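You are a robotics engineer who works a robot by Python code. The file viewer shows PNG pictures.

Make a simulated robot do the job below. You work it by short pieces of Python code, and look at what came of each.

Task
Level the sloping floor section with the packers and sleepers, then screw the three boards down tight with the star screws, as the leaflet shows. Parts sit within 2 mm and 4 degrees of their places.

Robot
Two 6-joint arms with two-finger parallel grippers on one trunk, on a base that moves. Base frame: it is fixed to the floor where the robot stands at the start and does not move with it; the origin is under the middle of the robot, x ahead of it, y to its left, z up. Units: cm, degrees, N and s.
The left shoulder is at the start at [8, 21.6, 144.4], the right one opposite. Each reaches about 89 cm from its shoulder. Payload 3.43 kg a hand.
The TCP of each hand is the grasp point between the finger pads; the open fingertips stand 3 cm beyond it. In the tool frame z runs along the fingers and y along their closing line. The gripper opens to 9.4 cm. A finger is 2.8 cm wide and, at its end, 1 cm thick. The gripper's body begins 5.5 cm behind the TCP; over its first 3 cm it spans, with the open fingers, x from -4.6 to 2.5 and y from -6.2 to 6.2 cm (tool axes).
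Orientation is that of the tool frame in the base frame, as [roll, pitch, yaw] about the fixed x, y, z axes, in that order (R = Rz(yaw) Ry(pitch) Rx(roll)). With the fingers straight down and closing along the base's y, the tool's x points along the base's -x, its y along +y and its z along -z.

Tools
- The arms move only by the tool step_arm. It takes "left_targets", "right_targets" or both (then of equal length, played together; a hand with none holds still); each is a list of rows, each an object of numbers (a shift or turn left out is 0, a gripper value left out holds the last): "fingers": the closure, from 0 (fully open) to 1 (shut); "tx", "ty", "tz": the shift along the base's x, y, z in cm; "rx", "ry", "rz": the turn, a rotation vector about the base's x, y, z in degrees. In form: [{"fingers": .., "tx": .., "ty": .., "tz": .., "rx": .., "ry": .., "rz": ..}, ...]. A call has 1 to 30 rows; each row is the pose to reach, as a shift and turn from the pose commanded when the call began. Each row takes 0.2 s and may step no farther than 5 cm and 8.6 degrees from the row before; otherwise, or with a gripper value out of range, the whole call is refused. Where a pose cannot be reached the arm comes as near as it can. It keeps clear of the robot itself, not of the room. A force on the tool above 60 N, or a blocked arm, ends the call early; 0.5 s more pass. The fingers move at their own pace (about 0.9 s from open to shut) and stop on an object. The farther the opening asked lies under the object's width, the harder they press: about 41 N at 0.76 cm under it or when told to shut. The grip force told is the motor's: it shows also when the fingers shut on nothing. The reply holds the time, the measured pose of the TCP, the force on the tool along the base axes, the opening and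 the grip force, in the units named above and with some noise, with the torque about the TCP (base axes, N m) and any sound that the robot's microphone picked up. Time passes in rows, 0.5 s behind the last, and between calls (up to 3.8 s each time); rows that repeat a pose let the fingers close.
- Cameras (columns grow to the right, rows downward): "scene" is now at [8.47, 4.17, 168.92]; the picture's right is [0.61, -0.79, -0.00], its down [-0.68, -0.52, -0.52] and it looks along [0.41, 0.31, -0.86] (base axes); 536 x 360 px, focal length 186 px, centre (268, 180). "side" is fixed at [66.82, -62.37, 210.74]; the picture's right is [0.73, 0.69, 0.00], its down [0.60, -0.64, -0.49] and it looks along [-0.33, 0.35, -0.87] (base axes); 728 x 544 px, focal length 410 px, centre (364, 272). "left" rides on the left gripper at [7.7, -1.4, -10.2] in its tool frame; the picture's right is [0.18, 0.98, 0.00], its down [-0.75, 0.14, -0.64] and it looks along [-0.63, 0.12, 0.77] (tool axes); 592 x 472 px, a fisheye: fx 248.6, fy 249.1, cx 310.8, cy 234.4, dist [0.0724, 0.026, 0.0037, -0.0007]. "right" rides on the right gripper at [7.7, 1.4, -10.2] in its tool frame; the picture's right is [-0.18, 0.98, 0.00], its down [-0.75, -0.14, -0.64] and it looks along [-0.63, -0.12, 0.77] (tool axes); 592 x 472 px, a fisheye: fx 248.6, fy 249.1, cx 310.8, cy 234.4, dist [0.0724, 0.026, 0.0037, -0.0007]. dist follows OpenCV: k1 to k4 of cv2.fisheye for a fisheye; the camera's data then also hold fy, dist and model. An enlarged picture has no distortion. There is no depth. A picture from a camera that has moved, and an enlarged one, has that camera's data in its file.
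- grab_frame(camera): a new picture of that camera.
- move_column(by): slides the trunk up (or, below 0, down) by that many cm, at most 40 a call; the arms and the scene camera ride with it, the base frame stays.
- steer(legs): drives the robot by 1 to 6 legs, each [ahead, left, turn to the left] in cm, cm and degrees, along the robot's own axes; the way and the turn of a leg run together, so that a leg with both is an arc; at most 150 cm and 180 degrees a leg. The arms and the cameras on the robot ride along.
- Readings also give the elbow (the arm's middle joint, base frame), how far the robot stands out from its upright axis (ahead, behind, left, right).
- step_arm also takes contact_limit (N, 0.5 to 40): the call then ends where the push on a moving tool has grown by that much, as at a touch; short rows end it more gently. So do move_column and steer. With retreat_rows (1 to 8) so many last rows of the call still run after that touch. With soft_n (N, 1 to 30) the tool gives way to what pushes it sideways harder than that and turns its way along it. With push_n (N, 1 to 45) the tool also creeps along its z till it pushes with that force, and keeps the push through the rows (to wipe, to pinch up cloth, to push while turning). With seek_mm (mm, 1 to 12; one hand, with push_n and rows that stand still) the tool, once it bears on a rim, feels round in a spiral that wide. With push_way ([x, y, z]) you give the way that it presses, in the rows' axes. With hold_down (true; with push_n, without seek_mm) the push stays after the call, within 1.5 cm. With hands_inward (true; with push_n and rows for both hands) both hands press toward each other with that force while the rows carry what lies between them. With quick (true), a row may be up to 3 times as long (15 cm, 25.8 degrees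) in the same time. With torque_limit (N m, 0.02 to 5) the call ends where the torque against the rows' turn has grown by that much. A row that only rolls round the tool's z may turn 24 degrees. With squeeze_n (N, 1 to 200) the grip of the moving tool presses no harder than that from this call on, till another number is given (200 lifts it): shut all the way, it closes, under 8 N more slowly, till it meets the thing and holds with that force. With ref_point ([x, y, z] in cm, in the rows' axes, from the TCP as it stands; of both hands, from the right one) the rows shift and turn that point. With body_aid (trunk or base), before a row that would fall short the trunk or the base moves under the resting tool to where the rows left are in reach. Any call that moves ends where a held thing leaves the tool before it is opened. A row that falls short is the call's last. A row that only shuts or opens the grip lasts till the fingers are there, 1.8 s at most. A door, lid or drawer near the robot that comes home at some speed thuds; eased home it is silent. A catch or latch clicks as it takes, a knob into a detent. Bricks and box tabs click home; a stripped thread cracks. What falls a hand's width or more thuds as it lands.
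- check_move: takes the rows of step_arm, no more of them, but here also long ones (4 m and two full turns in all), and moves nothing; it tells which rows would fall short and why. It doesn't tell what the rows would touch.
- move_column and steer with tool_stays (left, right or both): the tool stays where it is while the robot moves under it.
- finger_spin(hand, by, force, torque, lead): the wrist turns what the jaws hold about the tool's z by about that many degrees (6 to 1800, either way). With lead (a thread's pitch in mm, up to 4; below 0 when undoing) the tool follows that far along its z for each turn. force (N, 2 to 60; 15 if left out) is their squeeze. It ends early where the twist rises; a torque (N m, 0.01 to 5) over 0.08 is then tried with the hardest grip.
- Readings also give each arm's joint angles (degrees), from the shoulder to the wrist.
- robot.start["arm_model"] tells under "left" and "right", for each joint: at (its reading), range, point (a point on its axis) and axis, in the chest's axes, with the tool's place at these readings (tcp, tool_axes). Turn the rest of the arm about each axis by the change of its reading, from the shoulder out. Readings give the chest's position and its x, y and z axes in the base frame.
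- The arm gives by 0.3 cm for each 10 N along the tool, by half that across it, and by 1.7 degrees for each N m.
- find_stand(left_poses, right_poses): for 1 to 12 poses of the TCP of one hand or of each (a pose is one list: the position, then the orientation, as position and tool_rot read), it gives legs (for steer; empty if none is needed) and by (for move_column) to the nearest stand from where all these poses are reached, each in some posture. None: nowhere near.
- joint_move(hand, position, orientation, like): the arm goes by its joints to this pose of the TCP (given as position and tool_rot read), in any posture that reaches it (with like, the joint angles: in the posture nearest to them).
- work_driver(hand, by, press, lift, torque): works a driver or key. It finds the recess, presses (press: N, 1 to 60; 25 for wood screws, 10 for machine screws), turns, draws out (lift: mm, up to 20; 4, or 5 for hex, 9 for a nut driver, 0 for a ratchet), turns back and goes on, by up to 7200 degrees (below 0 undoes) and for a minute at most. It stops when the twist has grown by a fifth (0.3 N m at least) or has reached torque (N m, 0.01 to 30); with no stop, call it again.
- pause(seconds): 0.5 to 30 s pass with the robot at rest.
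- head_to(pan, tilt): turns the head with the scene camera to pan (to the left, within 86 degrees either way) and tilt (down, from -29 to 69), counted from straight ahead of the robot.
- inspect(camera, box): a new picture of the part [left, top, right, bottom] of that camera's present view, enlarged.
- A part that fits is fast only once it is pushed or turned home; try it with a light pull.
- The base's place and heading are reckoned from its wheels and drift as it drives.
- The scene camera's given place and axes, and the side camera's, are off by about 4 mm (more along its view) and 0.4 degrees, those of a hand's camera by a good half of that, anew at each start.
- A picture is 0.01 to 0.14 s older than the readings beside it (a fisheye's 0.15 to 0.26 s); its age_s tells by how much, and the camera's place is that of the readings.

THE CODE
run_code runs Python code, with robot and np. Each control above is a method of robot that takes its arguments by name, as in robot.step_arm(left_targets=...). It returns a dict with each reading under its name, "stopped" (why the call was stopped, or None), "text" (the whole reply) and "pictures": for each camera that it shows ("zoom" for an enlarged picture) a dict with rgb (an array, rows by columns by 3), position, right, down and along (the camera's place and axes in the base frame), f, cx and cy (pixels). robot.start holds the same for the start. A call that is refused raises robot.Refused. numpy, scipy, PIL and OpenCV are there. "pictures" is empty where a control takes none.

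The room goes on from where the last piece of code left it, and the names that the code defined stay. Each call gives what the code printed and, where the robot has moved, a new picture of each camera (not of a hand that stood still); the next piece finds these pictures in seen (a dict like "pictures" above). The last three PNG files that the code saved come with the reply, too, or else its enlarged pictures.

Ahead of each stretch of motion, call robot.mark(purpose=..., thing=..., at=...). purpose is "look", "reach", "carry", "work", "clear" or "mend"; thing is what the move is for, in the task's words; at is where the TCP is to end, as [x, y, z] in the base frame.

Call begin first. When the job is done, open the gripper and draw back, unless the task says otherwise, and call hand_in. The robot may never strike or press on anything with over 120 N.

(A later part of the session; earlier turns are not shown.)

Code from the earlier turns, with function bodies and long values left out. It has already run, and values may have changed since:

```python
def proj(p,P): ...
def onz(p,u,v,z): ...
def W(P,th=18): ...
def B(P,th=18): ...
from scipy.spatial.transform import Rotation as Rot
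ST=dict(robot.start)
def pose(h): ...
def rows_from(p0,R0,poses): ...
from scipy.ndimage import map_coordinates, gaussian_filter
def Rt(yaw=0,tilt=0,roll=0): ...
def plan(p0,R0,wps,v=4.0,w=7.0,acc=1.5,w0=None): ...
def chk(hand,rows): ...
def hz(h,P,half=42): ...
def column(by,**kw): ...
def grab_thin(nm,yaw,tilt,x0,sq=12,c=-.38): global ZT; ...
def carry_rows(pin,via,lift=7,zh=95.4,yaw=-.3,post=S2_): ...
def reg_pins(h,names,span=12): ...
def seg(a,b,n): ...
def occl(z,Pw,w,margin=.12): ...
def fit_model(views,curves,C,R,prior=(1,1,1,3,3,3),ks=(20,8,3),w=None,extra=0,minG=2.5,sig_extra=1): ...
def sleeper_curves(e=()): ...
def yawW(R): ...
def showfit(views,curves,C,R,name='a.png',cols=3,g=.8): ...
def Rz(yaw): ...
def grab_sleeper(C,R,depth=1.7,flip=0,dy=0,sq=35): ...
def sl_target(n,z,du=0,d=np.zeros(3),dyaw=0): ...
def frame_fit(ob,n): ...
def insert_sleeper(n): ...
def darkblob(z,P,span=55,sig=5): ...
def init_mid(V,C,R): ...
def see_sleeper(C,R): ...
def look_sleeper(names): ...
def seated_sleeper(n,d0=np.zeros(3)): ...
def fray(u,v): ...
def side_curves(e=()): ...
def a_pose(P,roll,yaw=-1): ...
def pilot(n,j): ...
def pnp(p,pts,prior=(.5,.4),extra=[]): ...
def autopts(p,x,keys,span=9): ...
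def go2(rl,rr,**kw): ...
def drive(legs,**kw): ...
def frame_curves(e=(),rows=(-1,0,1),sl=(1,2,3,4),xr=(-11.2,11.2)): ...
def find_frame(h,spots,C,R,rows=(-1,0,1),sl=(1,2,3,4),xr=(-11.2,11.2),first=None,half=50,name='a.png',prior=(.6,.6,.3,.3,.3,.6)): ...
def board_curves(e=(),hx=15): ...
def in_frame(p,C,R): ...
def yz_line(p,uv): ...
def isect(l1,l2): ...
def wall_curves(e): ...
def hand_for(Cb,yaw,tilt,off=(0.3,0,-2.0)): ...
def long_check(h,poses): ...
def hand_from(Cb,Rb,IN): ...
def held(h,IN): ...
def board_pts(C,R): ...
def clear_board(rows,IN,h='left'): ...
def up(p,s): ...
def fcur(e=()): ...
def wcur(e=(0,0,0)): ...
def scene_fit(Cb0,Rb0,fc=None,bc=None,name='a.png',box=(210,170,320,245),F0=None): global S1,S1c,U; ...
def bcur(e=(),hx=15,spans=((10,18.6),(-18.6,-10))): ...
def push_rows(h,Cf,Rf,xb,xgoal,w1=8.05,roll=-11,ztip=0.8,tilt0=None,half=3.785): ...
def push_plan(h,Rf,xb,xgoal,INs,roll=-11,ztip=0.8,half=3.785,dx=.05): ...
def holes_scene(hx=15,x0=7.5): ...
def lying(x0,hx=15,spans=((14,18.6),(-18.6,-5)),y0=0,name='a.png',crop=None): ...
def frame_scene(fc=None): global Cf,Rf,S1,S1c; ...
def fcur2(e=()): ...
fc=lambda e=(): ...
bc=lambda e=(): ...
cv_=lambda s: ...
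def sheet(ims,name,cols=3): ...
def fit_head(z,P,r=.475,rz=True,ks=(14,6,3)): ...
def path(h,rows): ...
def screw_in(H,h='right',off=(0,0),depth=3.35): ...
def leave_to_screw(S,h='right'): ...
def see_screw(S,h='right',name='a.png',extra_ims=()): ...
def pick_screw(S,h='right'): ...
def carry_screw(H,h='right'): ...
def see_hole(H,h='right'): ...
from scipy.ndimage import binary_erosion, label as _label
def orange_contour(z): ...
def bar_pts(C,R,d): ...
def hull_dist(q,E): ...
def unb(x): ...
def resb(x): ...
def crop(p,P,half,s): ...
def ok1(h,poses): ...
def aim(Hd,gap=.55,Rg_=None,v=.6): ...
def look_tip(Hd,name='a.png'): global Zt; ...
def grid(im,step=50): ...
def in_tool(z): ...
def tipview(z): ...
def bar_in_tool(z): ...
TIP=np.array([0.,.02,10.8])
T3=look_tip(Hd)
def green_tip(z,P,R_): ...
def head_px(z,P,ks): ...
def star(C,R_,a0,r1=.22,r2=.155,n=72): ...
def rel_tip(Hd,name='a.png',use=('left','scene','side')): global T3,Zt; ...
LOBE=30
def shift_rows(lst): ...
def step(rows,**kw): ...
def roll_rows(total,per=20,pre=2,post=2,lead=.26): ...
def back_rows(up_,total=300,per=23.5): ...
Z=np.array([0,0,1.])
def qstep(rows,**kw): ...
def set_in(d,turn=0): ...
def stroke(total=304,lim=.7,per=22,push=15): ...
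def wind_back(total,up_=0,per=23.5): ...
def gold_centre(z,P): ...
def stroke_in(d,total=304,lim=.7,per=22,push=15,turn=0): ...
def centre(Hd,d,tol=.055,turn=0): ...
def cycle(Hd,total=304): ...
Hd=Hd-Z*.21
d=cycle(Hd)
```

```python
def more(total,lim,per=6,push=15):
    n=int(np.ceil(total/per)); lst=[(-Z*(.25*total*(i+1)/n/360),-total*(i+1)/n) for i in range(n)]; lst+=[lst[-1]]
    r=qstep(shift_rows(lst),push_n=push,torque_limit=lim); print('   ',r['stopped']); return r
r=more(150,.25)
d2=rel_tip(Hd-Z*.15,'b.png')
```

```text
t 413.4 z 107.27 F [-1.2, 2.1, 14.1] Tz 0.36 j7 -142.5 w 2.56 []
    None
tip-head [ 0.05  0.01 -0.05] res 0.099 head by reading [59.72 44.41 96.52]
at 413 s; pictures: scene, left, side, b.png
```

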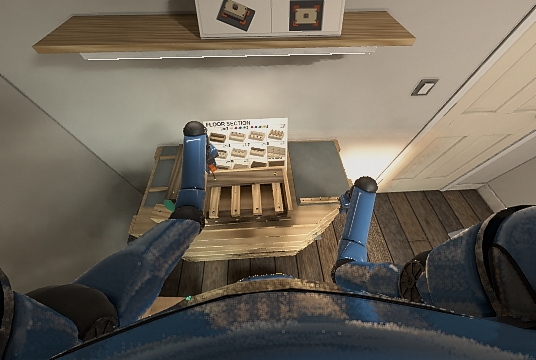

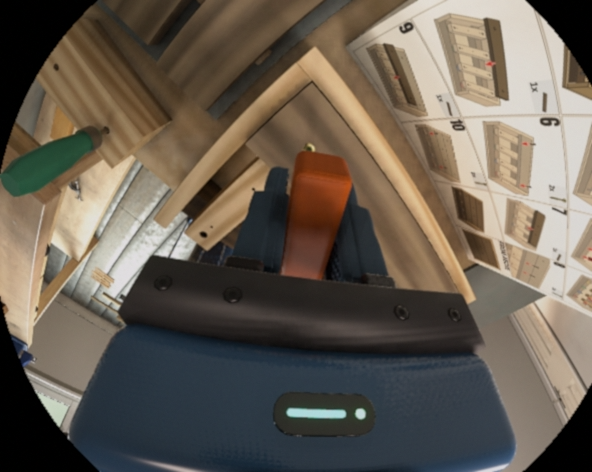

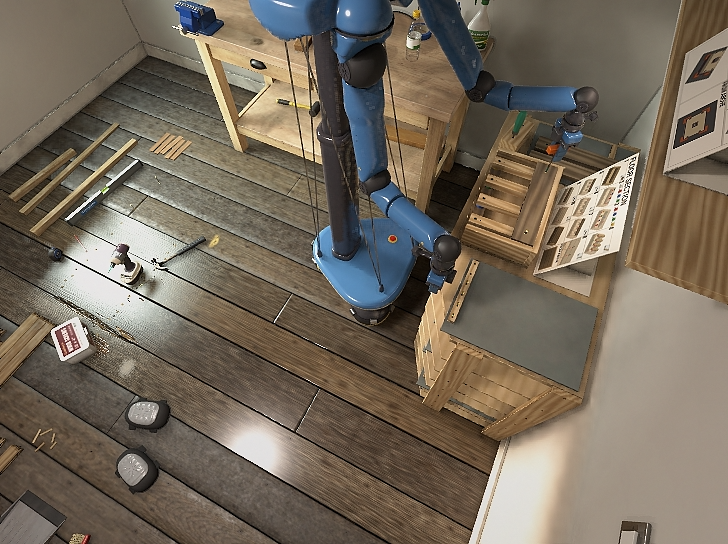

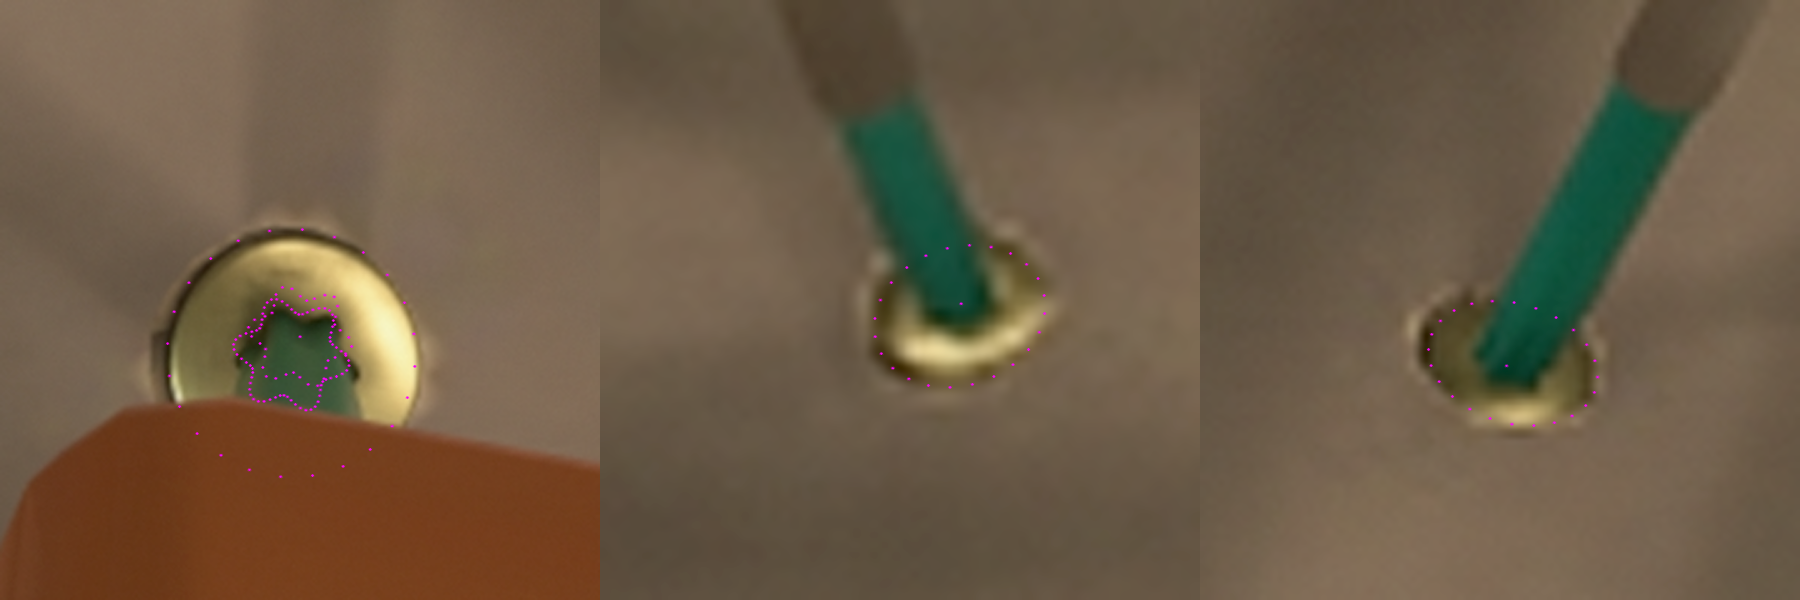

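```python
Hd=Hd-Z*.2
def cycle(Hd,total=304):
    up_=.05*ST['left_ft_force'][2]+.3+.33
    wind_back(total,up_)
    d=rel_tip(Hd)
    if np.hypot(*d[:2])>.3 or not .1<d[2]<.7: raise RuntimeError('tip off')
    return centre(Hd,d,tol=.11)
d=cycle(Hd,244)
r=stroke_in(d,total=150,lim=.62,per=6); print(r['stopped'])
d2=rel_tip(Hd,'b.png')
```

```text
t 416.7 z 107.78 F [-0.1, 0.4, -0.6] Tz 0.03 j7 100.4 w 2.56 []
tip-head [ 0.04 -0.14  0.34] res 0.053 head by reading [59.69 44.32 96.64]
  t 417.4 z 107.66 F [-1.1, -0.5, 0.0] Tz -0.02 j7 100.7 w 2.56 []
tip-head [-0.04  0.04  0.11] res 0.024 head by reading [59.87 44.28 96.75]
  t 420.7 z 107.19 F [0.1, -0.9, 2.9] Tz -0.03 j7 56.0 w 2.56 ['stopped in row 12 (left hand): the torque grew by the amount asked; the commanded pose is now the measured one']
stopped in row 12 (left hand): the torque grew by the amount asked; the commanded pose is now the measured one
tip-head [-0.04 -0.11  0.08] res 0.083 head by reading [59.85 44.53 96.31]
at 421 s; pictures: scene, left, side, a.png, b.png
```

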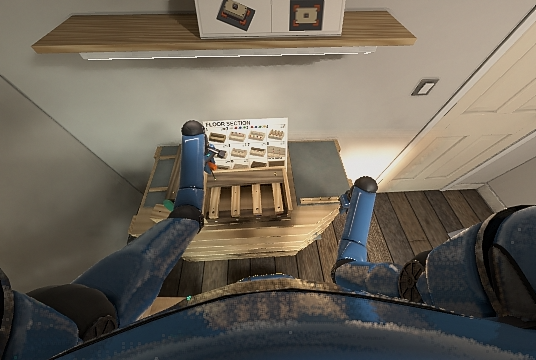

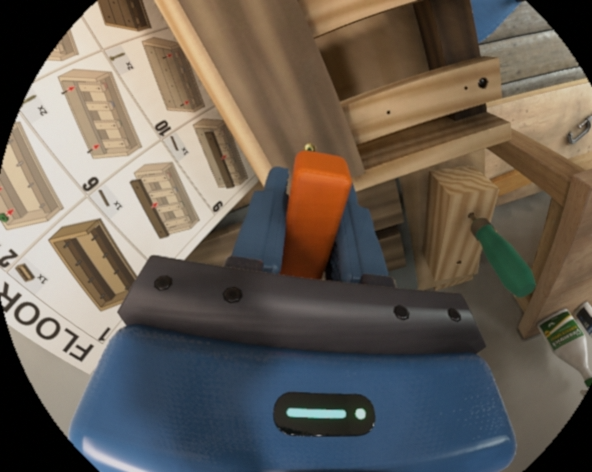

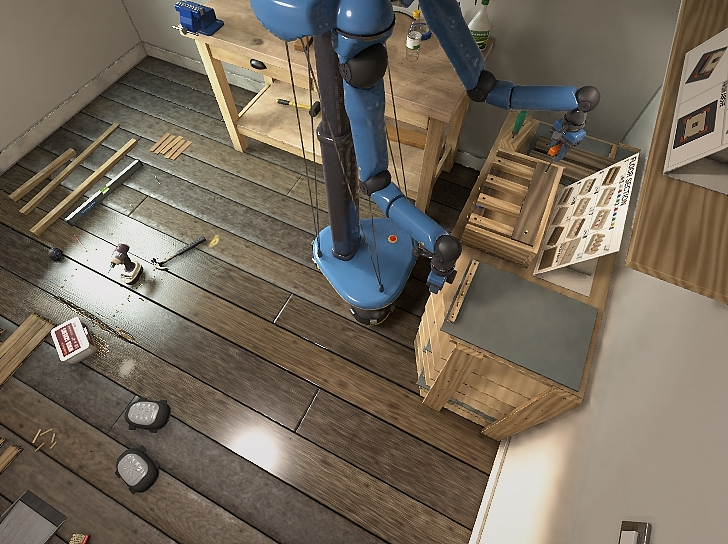

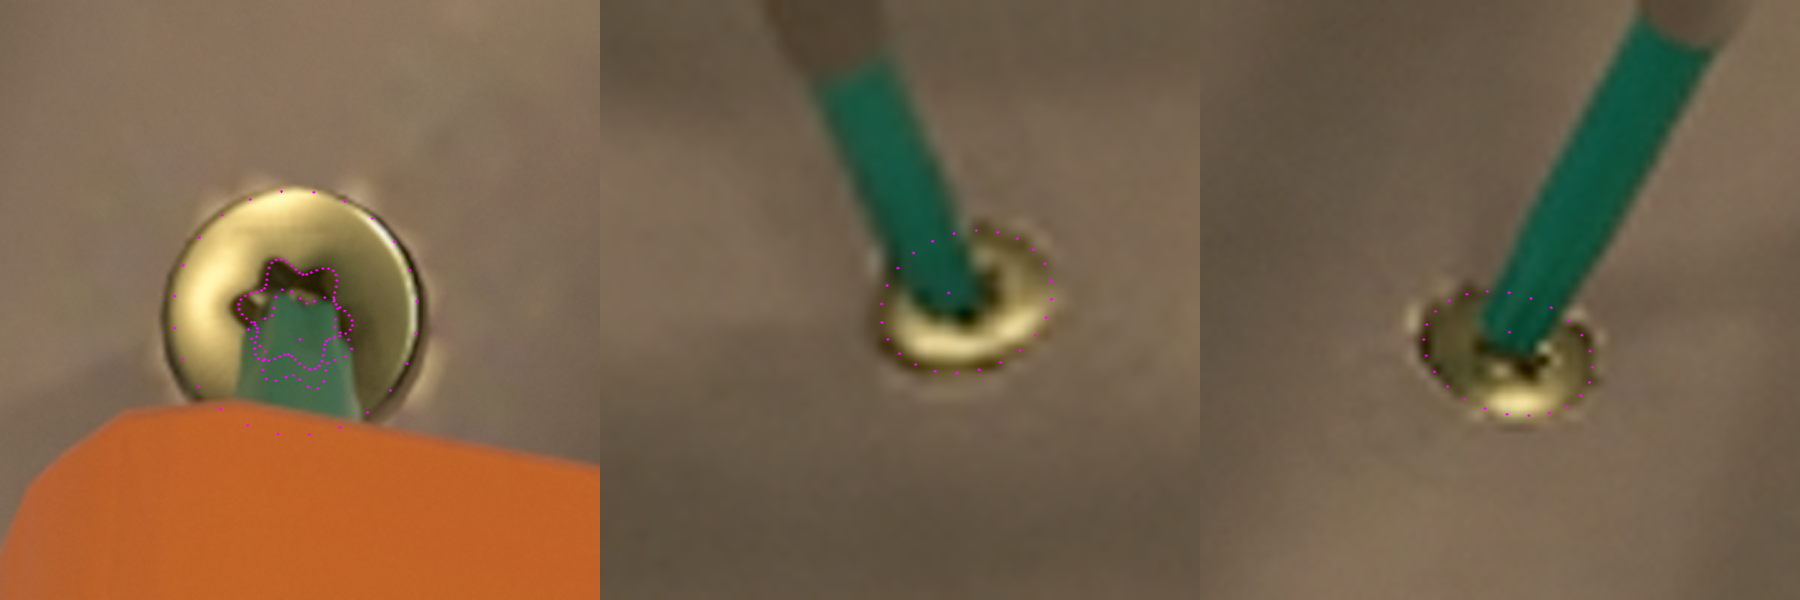

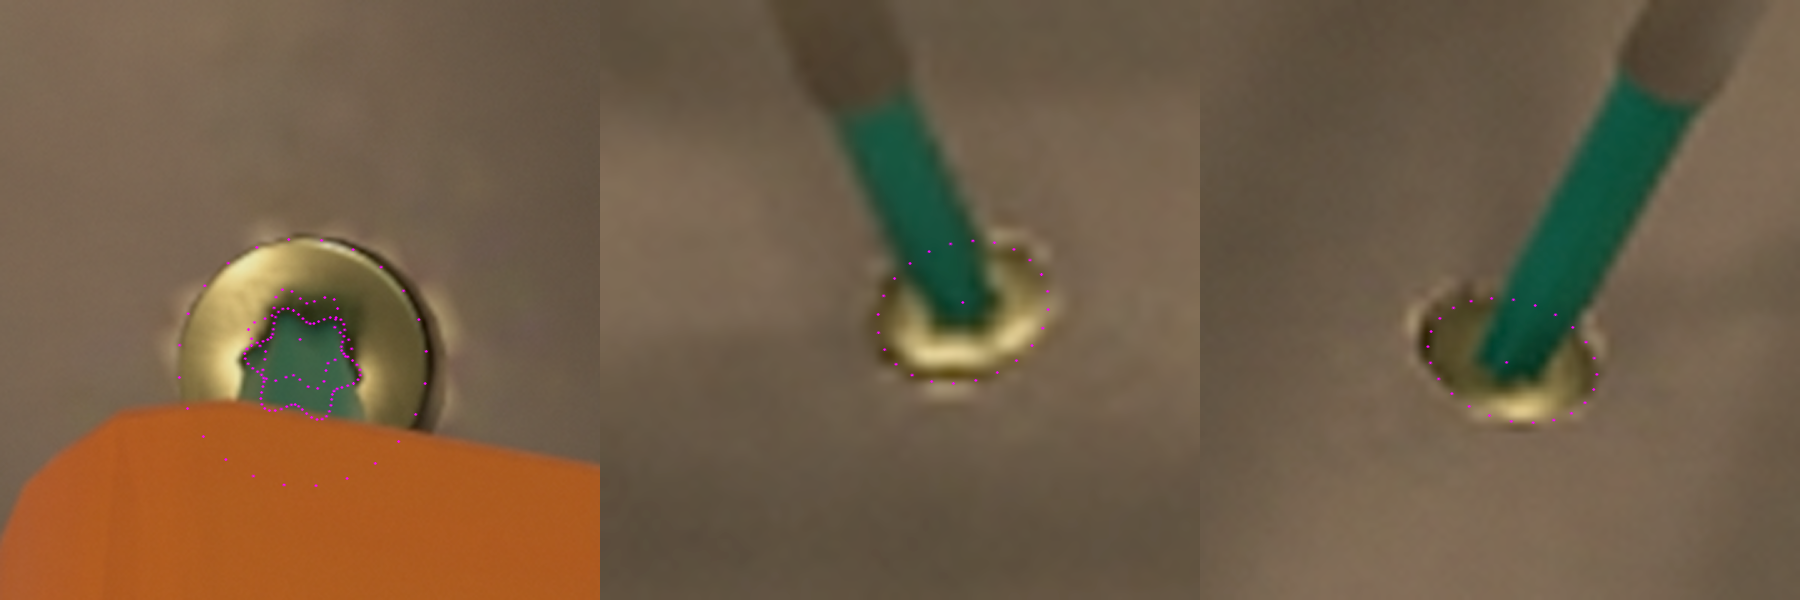

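```python
r=qstep(shift_rows([(Z*0,0),(Z*0,-2),(Z*0,-4),(Z*0,-6),(Z*0,-8),(Z*0,-8),(Z*0,-8)]),push_n=15,torque_limit=.95); print(r['stopped'],ST['left_ft_torque'])
```

```text
t 423.1 z 107.17 F [-1.2, -2.3, 13.8] Tz 0.88 j7 49.8 w 2.56 []
None [-0.13, 0.21, 0.88]
at 423 s; pictures: scene, left, side
```

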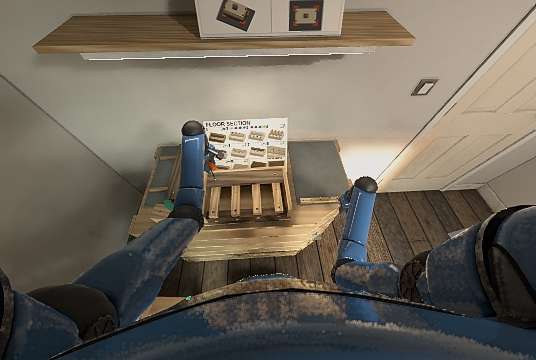

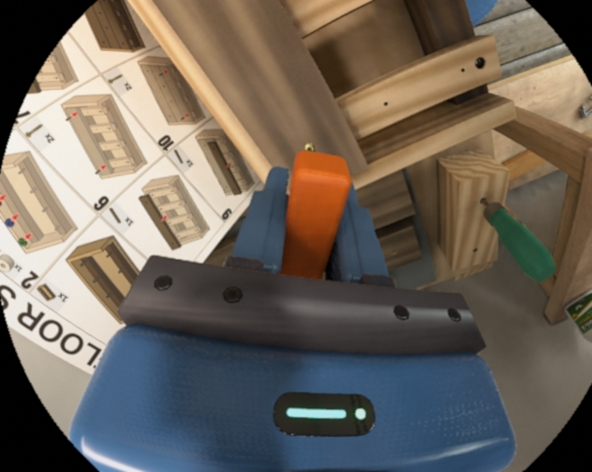

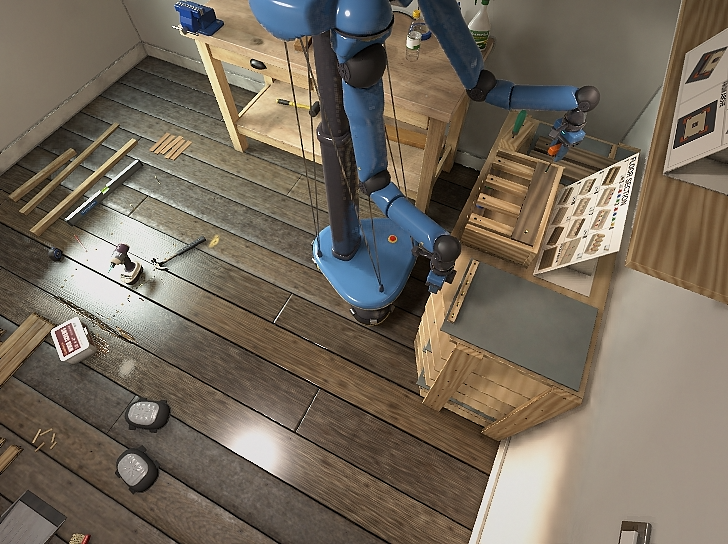

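```python
def to_screw(Hn,what,gap=.7,j7=150,via=()):
    pp,RR=pose('left'); F=ST['left_ft_force'][2]; T=ST['left_ft_torque'][2]
    robot.mark(purpose='clear',thing='star screw',at=(pp+Z*2).tolist())
    p0=pp-Z*.05*F; R0=Rot.from_euler('z',-2.0*T,degrees=True).as_matrix()@RR     # about where the commanded pose lies
    y0=yawW(-RR); j=ST['left_joint angles']; sh=W(np.array(ST['chest position']))[:2]+[8.0,21.6]
    az=np.degrees(np.arctan2(*(W(Hn)[:2]-sh)[::-1])); yun=j[6]+j[0]; y1=j7+az
    R1=Rt(y1); p1=Hn+Z*gap-R1@TIP
    dz=p1[2]-pp[2]
    wps=[(pp+Z*.2,RR,0),(pp+Z*min(dz+.2,1.6),RR,.5)]
    k=max(2,int(abs(y1-yun)/60)+1)
    for i in range(1,k+1):
        s=i/k; P=pp+(p1-pp)*s; P[2]=p1[2]+(.3 if i<k else 0)
        wps.append((P,Rt(yun+(y1-yun)*s),2 if i<k else 0))
    ps=plan(p0,R0,wps[:1],v=.5,acc=.6)+plan(pp+Z*.2,RR,wps[1:],v=3.5,w=8.2,acc=1.2); ps+=[ps[-1]]*2
    rows=rows_from(p0,R0,ps); print(len(rows),'rows',round(yun),round(y1))
    robot.mark(purpose='carry',thing='T-handle star driver, to '+what,at=p1.tolist())
    t=chk('left',rows[:30]); assert 'every row' in t,t
    return qstep(rows)
Hd=B([59.55,14.45,98.05])
r=to_screw(Hd,'the back board right screw')
d=rel_tip(Hd)
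```

```text
18 rows 49 121
  t 426.7 z 109.38 F [-0.7, 0.0, -1.0] Tz -0.03 j7 149.8 w 2.56 []
tip-head [0.07 0.07 0.69] res 0.045 head by reading [59.36 14.28 97.89]
at 427 s; pictures: scene, left, side, a.png
```

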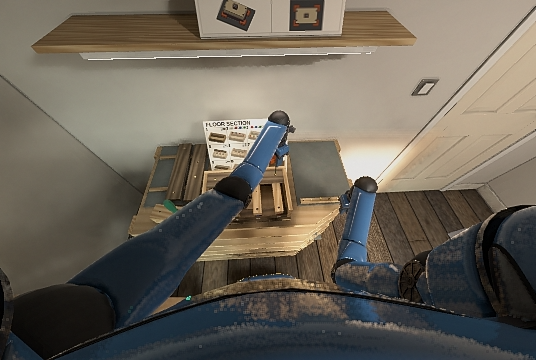

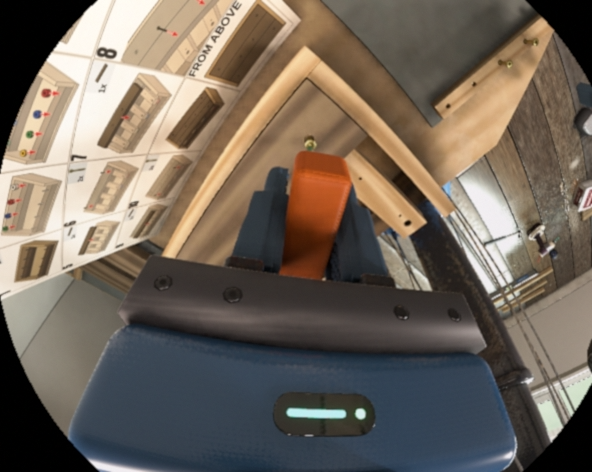

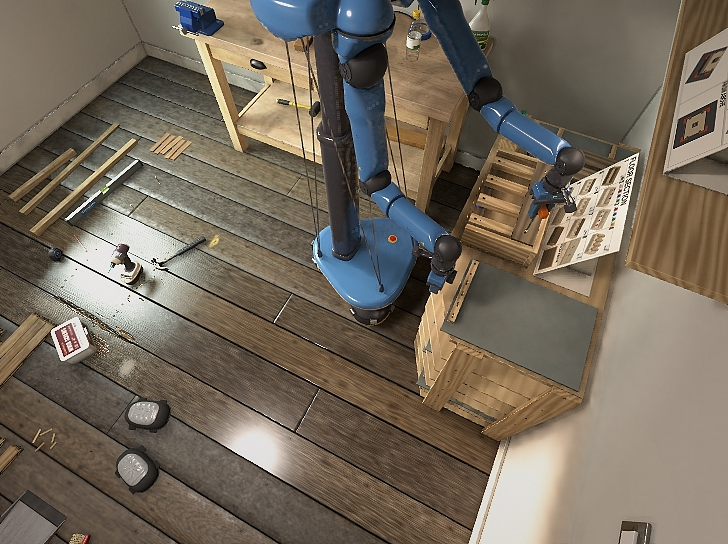

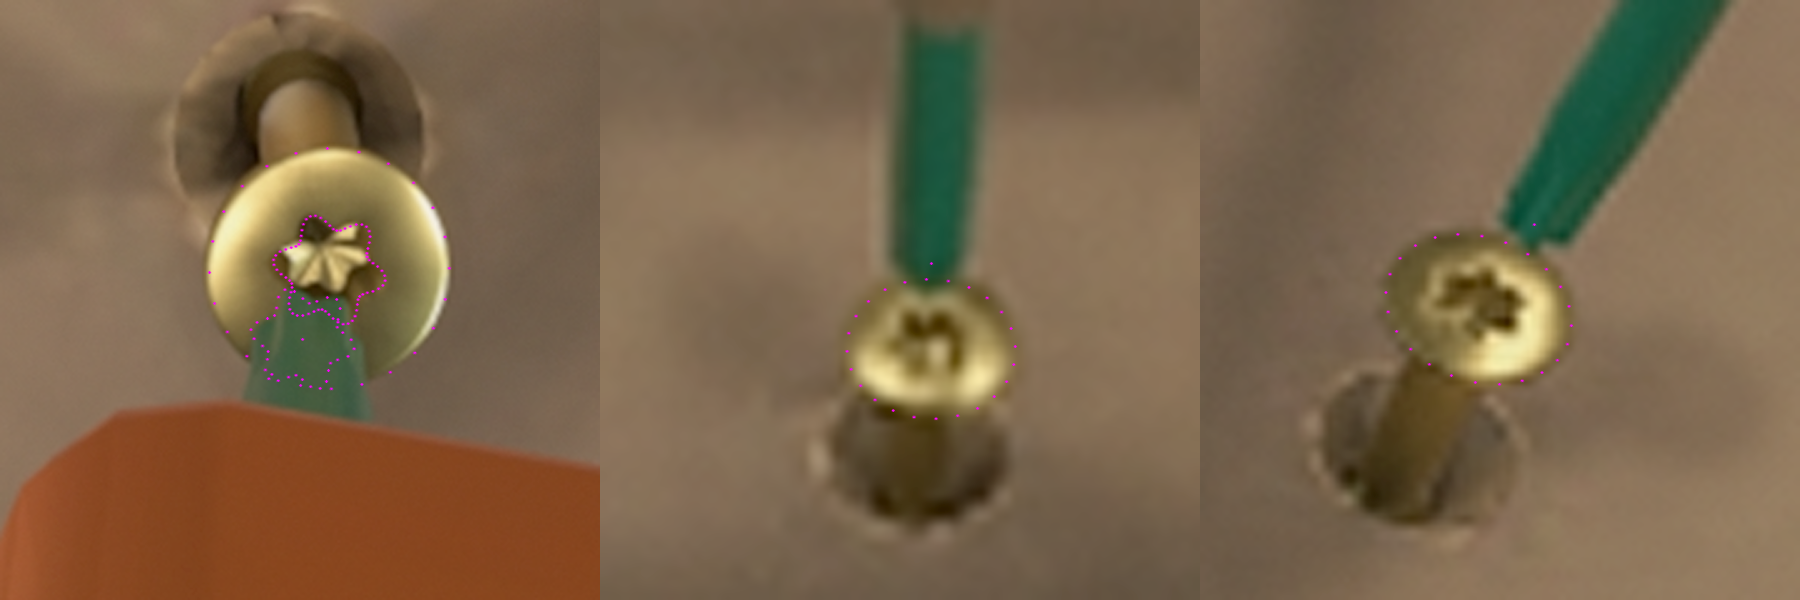

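```python
def update_tip():
    global TIP
    pp,RR=pose('left'); z=crop(hz('left',pp+RR@[0,0,11.2],30),pp+RR@[0,0,10.8],100,2.5)
    im=gaussian_filter(z['rgb'].astype(float),(1.5,1.5,0)); g=(im[...,1]-im[...,0])>4
    lab,n=_label(g); k=np.argmax(np.bincount(lab.ravel())[1:])+1; g=lab==k
    yy,xx=np.nonzero(g); top=np.percentile(yy,.8); m=(yy>top+55)&(yy<top+85)
    u,v=xx[m].mean()+.5+5,top+46
    P=onz(in_tool(z),u,v,TIP[2]); print('   tip in tool',np.round(P,3))
    if np.linalg.norm(P-TIP)<.15: TIP=P
update_tip()
def lobe_err():
    """turn of the hand (counter-clockwise from above) that matches the lobes to the recess, from the last left picture"""
    z=T3[0]; pp,RR=pose('left'); tip=pp+RR@TIP
    C=gold_centre(z,np.r_[tip[:2],Hd[2]])
    g=gaussian_filter(z['rgb'].astype(float),(1.5,1.5,0)); green=(g[...,1]-g[...,0])>0
    L=np.log(g.mean(-1)+10); G=np.hypot(*np.gradient(L)); G[~binary_erosion(~green,iterations=6)]=np.nan
    sc=[]
    A=np.arange(0,60,1.)
    for a in A:
        q=proj(z,star(C,RR,a,.225,.16,144)); sc.append(np.nanmean(map_coordinates(G,[q[:,1]-.5,q[:,0]-.5],order=1,prefilter=False)))
    sc=gaussian_filter(np.array(sc),2,mode='wrap'); a=A[np.argmax(sc)]
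    e=-((a-LOBE+30)%60-30); print('   lobe turn',e,'contrast',round(sc.max()/sc.mean(),2)); return e
d=rel_tip(Hd); e=lobe_err()
```

```text
tip in tool [ 0.    0.06 10.8 ]
tip-head [0.05 0.04 0.73] res 0.023 head by reading [59.35 14.29 97.85]
   lobe turn 2.0 contrast 1.37
at 427 s; pictures: a.png
```

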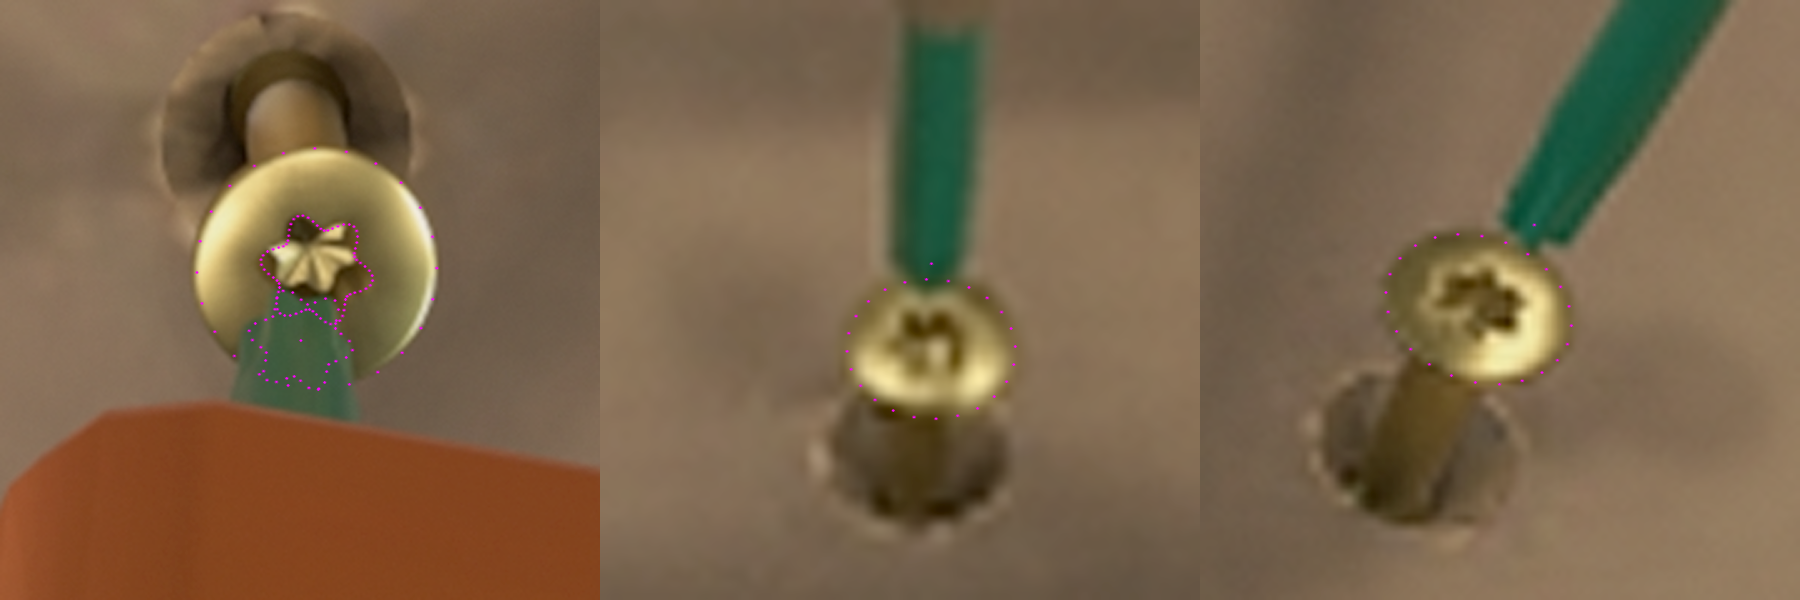

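```python
robot.mark(purpose='work',thing='star screw, back board right',at=(Hd+Z*9.2).tolist())
def set_in(d,turn=0):
    c=np.r_[-d[:2],0]; g=d[2]; k=max(1,int(np.ceil(abs(turn)/8)))
    lst=[((c-Z*max(g-.25,0))*(i+1)/k,turn*(i+1)/k) for i in range(k)]
    lst+=[(c-Z*x,turn) for x in np.linspace(g-.25,g+.3,5)[1:]]; lst+=[lst[-1]]
    r=qstep(shift_rows(lst),contact_limit=4); return r['stopped'] is None
print(set_in(d,e))
d=rel_tip(Hd)
```

```text
t 428.1 z 108.51 F [0.0, -1.3, -0.2] Tz 0.0 j7 151.7 w 2.56 []
True
tip-head [ 0.03 -0.06 -0.01] res 0.111 head by reading [59.43 14.46 97.72]
at 428 s; pictures: scene, left, side, a.png
```

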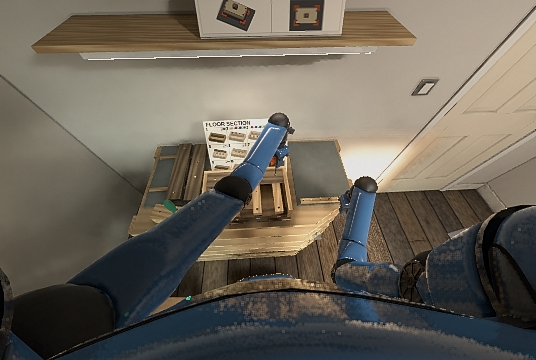

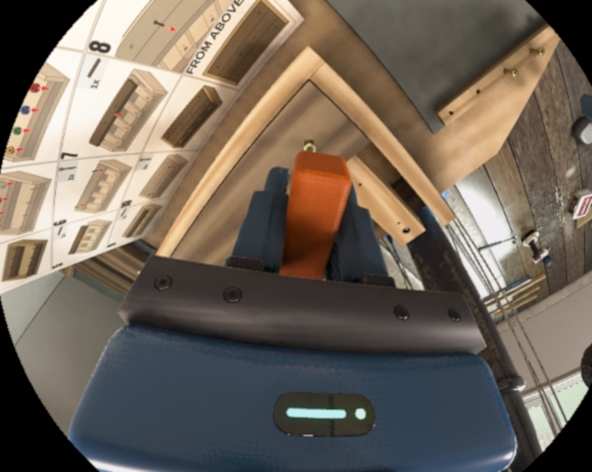

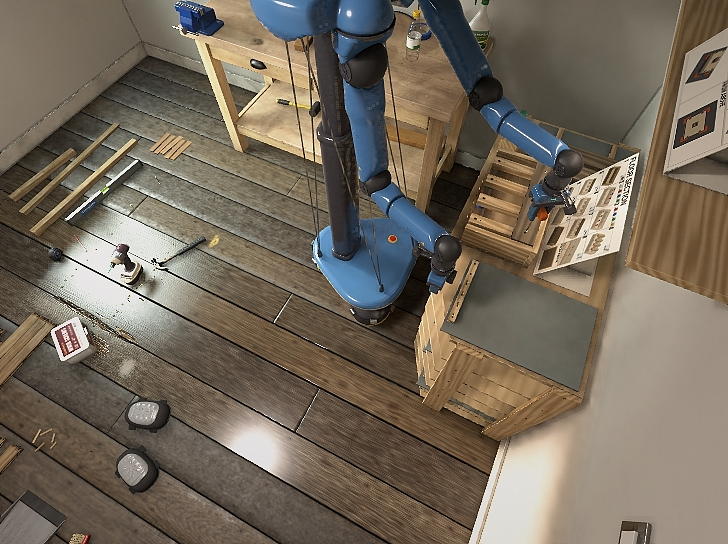

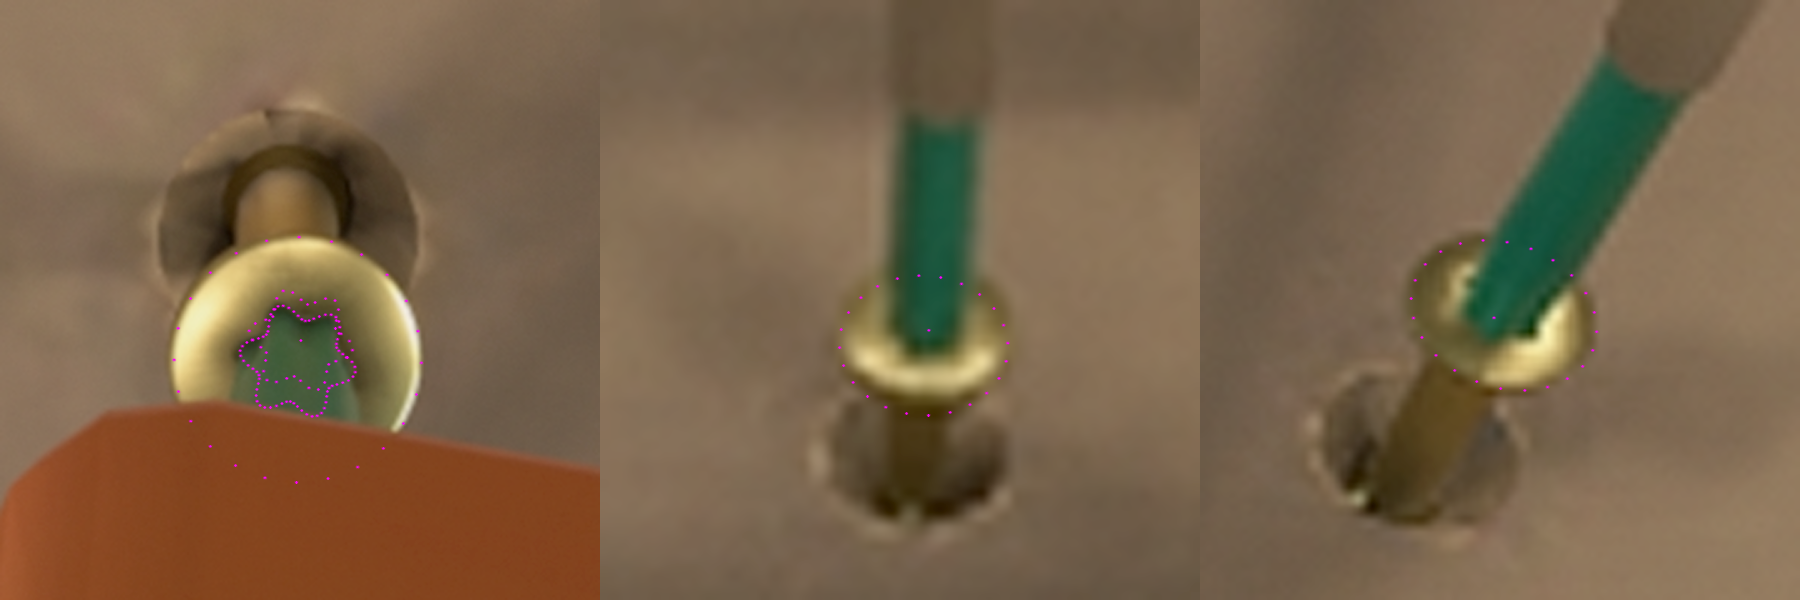

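```python
r=stroke(push=20,lim=.6); Hd=Hd-Z*.2
d0=rel_tip(Hd,'b.png')
F=ST['left_ft_force'][2]; up_=.07*F+.65; print('lift',up_)
wind_back(304,up_)
update_tip(); d=rel_tip(Hd); e=lobe_err(); print('give per N',(up_-d[2]-.27)/F)
```

```text
t 432.3 z 108.2 F [-2.1, 1.7, 18.7] Tz 0.17 j7 -151.6 w 2.56 []
tip-head [ 0.07 -0.05 -0.01] res 0.153 head by reading [59.45 14.3  97.41]
lift 1.959
  t 436.0 z 109.21 F [-0.1, 0.4, -0.6] Tz -0.01 j7 152.0 w 2.56 []
   tip in tool [ 0.01  0.01 10.8 ]
tip-head [ 0.02 -0.05  0.64] res 0.07 head by reading [59.5  14.46 97.77]
   lobe turn 6.0 contrast 1.34
give per N 0.056061262849419154
at 436 s; pictures: scene, left, side, b.png, a.png
```

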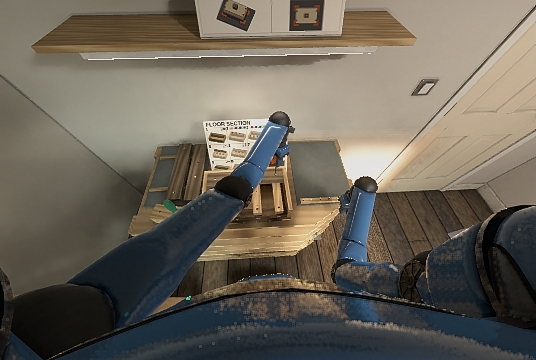

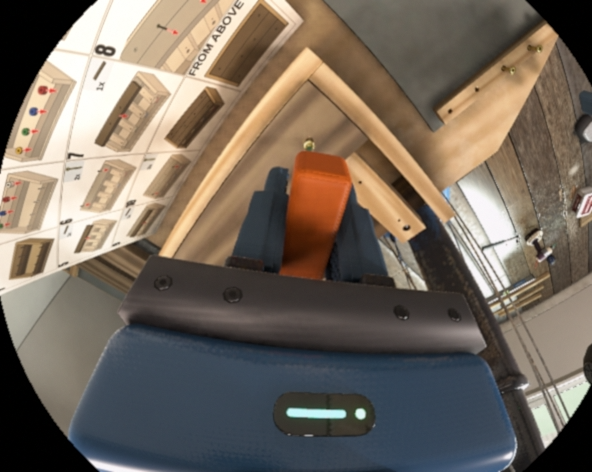

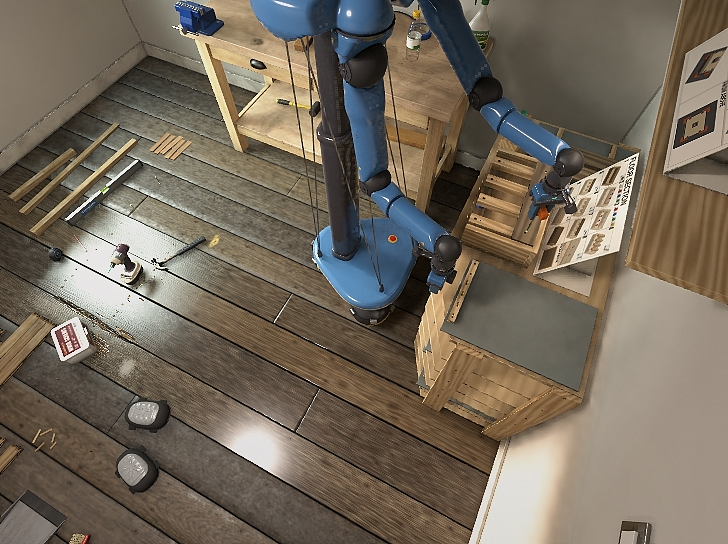

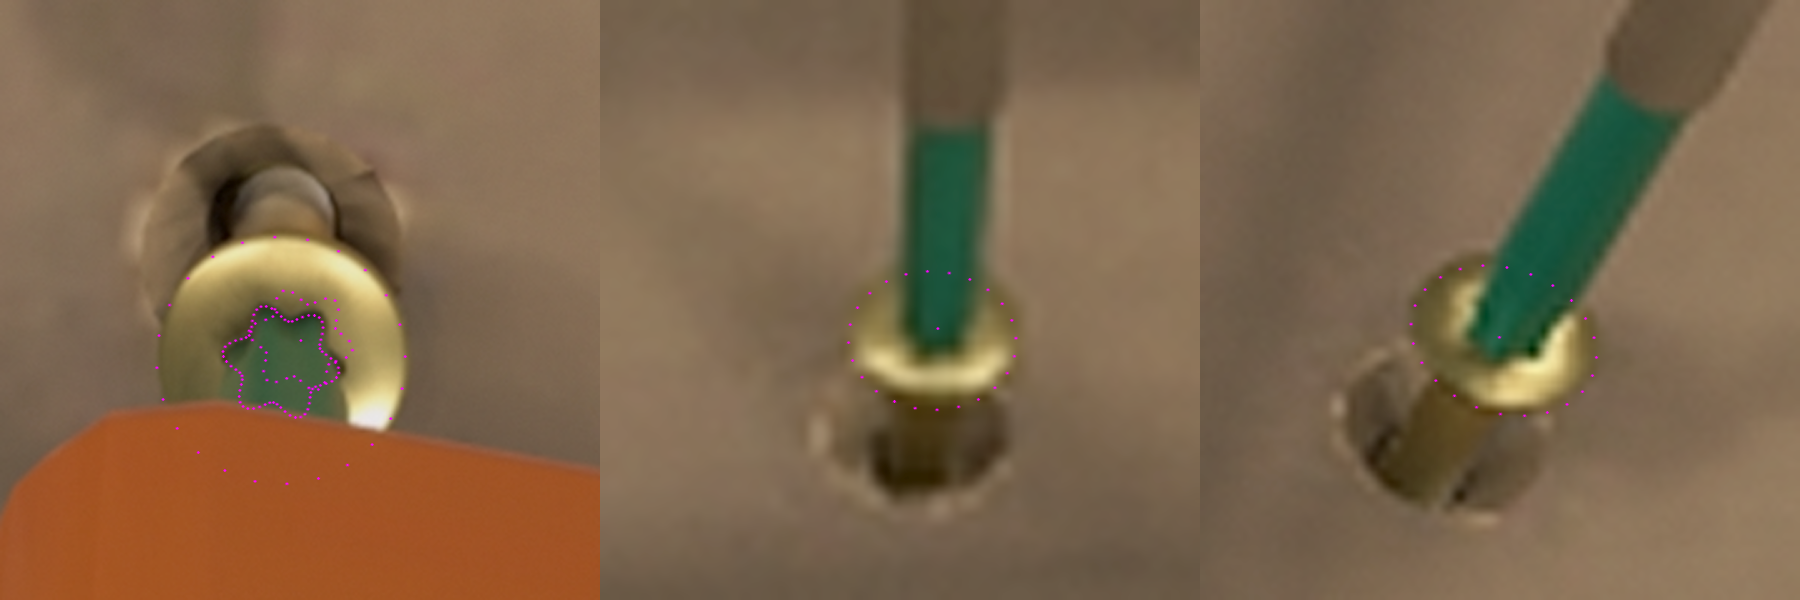

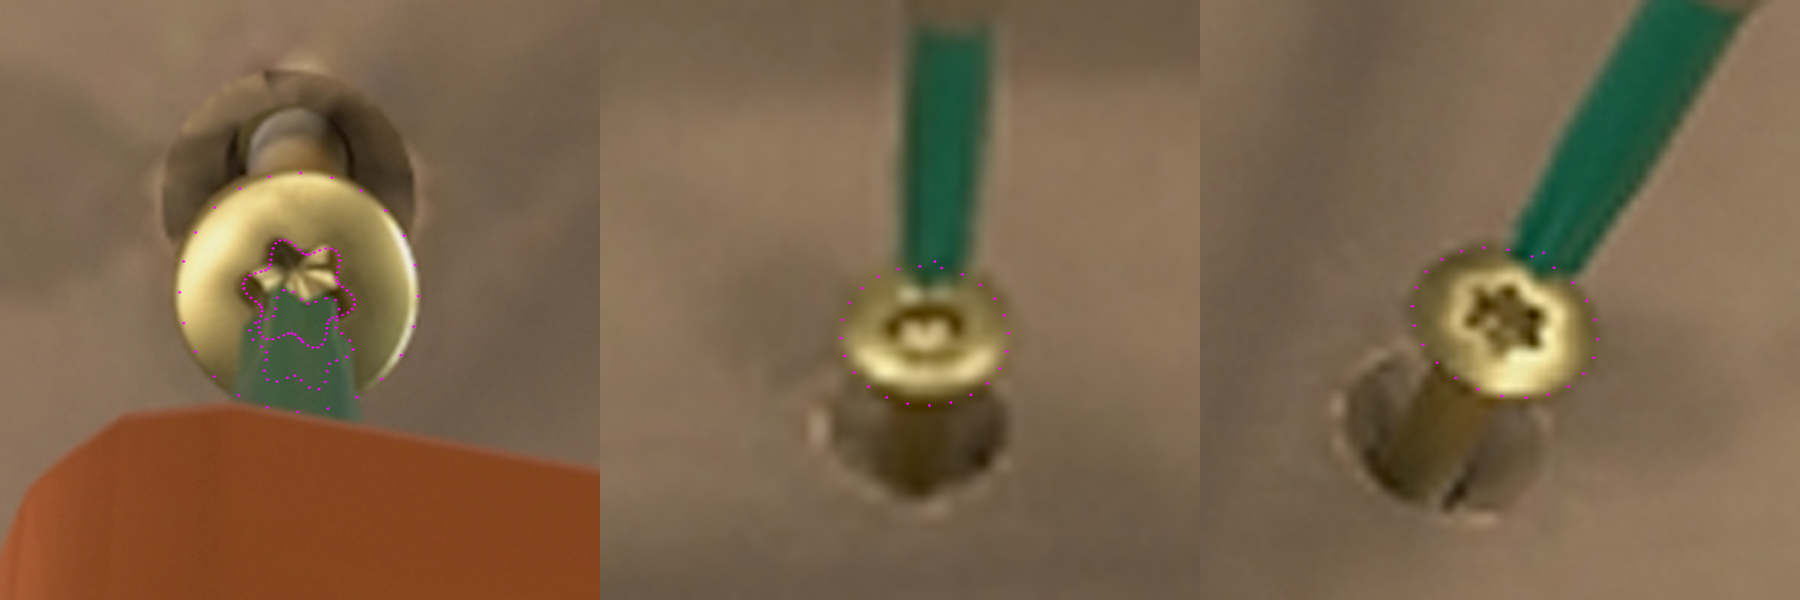

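```python
GIVE=.056
def cycle(Hd,total=304):
    up_=GIVE*ST['left_ft_force'][2]+.3+.3
    wind_back(total,up_)
    update_tip(); d=rel_tip(Hd)
    if np.hypot(*d[:2])>.3 or not .08<d[2]<.75: raise RuntimeError('tip off')
    d=centre(Hd,d,tol=.12); e=lobe_err()
    return d,e
def stroke_in(d,total=304,lim=.7,per=22,push=15,turn=0):
    c=np.r_[-d[:2],0]-Z*(d[2]-.05); turn=float(np.clip(turn,-3,6))
    total=total+turn if total>250 else total
    n=int(np.ceil(total/per)); lst=[(c*[1,1,.5],turn),(c-Z*.2,turn),(c-Z*.4,turn)]+[(c-Z*(.4+.25*total*(i+1)/n/360),turn-total*(i+1)/n) for i in range(n)]; lst+=[lst[-1]]
    r=qstep(shift_rows(lst),push_n=push,torque_limit=lim)
    if not r['stopped'] and ST['left_ft_torque'][2]<.12: raise RuntimeError('no twist')
    return r
for k in range(3):
    if k: d,e=cycle(Hd)
    r=stroke_in(d,lim=.6,turn=e*.7); Hd=Hd-Z*.225
    if r['stopped']: break
d2=rel_tip(Hd,'b.png')
```

```text
t 440.6 z 108.08 F [-1.3, 2.2, 14.7] Tz 0.23 j7 -151.7 w 2.56 []
  t 444.2 z 108.59 F [-0.1, 0.9, -0.4] Tz 0.04 j7 152.1 w 2.56 []
   tip in tool [ 0.    0.02 10.8 ]
tip-head [-0.03 -0.01  0.39] res 0.046 head by reading [59.53 14.31 97.4 ]
   lobe turn 5.0 contrast 1.34
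  t 448.8 z 107.76 F [-1.2, 0.6, 13.6] Tz 0.31 j7 -151.5 w 2.56 []
  t 452.5 z 108.26 F [0.4, 0.4, -1.3] Tz 0.02 j7 151.7 w 2.56 []
   tip in tool [ 0.01  0.02 10.8 ]
tip-head [0.01 0.04 0.29] res 0.048 head by reading [59.65 14.4  97.17]
   lobe turn 1.0 contrast 1.26
  t 456.9 z 107.62 F [-3.0, 2.1, 13.7] Tz 0.33 j7 -151.5 w 2.56 []
tip-head [ 0.06 -0.01 -0.03] res 0.137 head by reading [59.46 14.45 96.85]
at 457 s; pictures: scene, left, side, a.png, b.png
```

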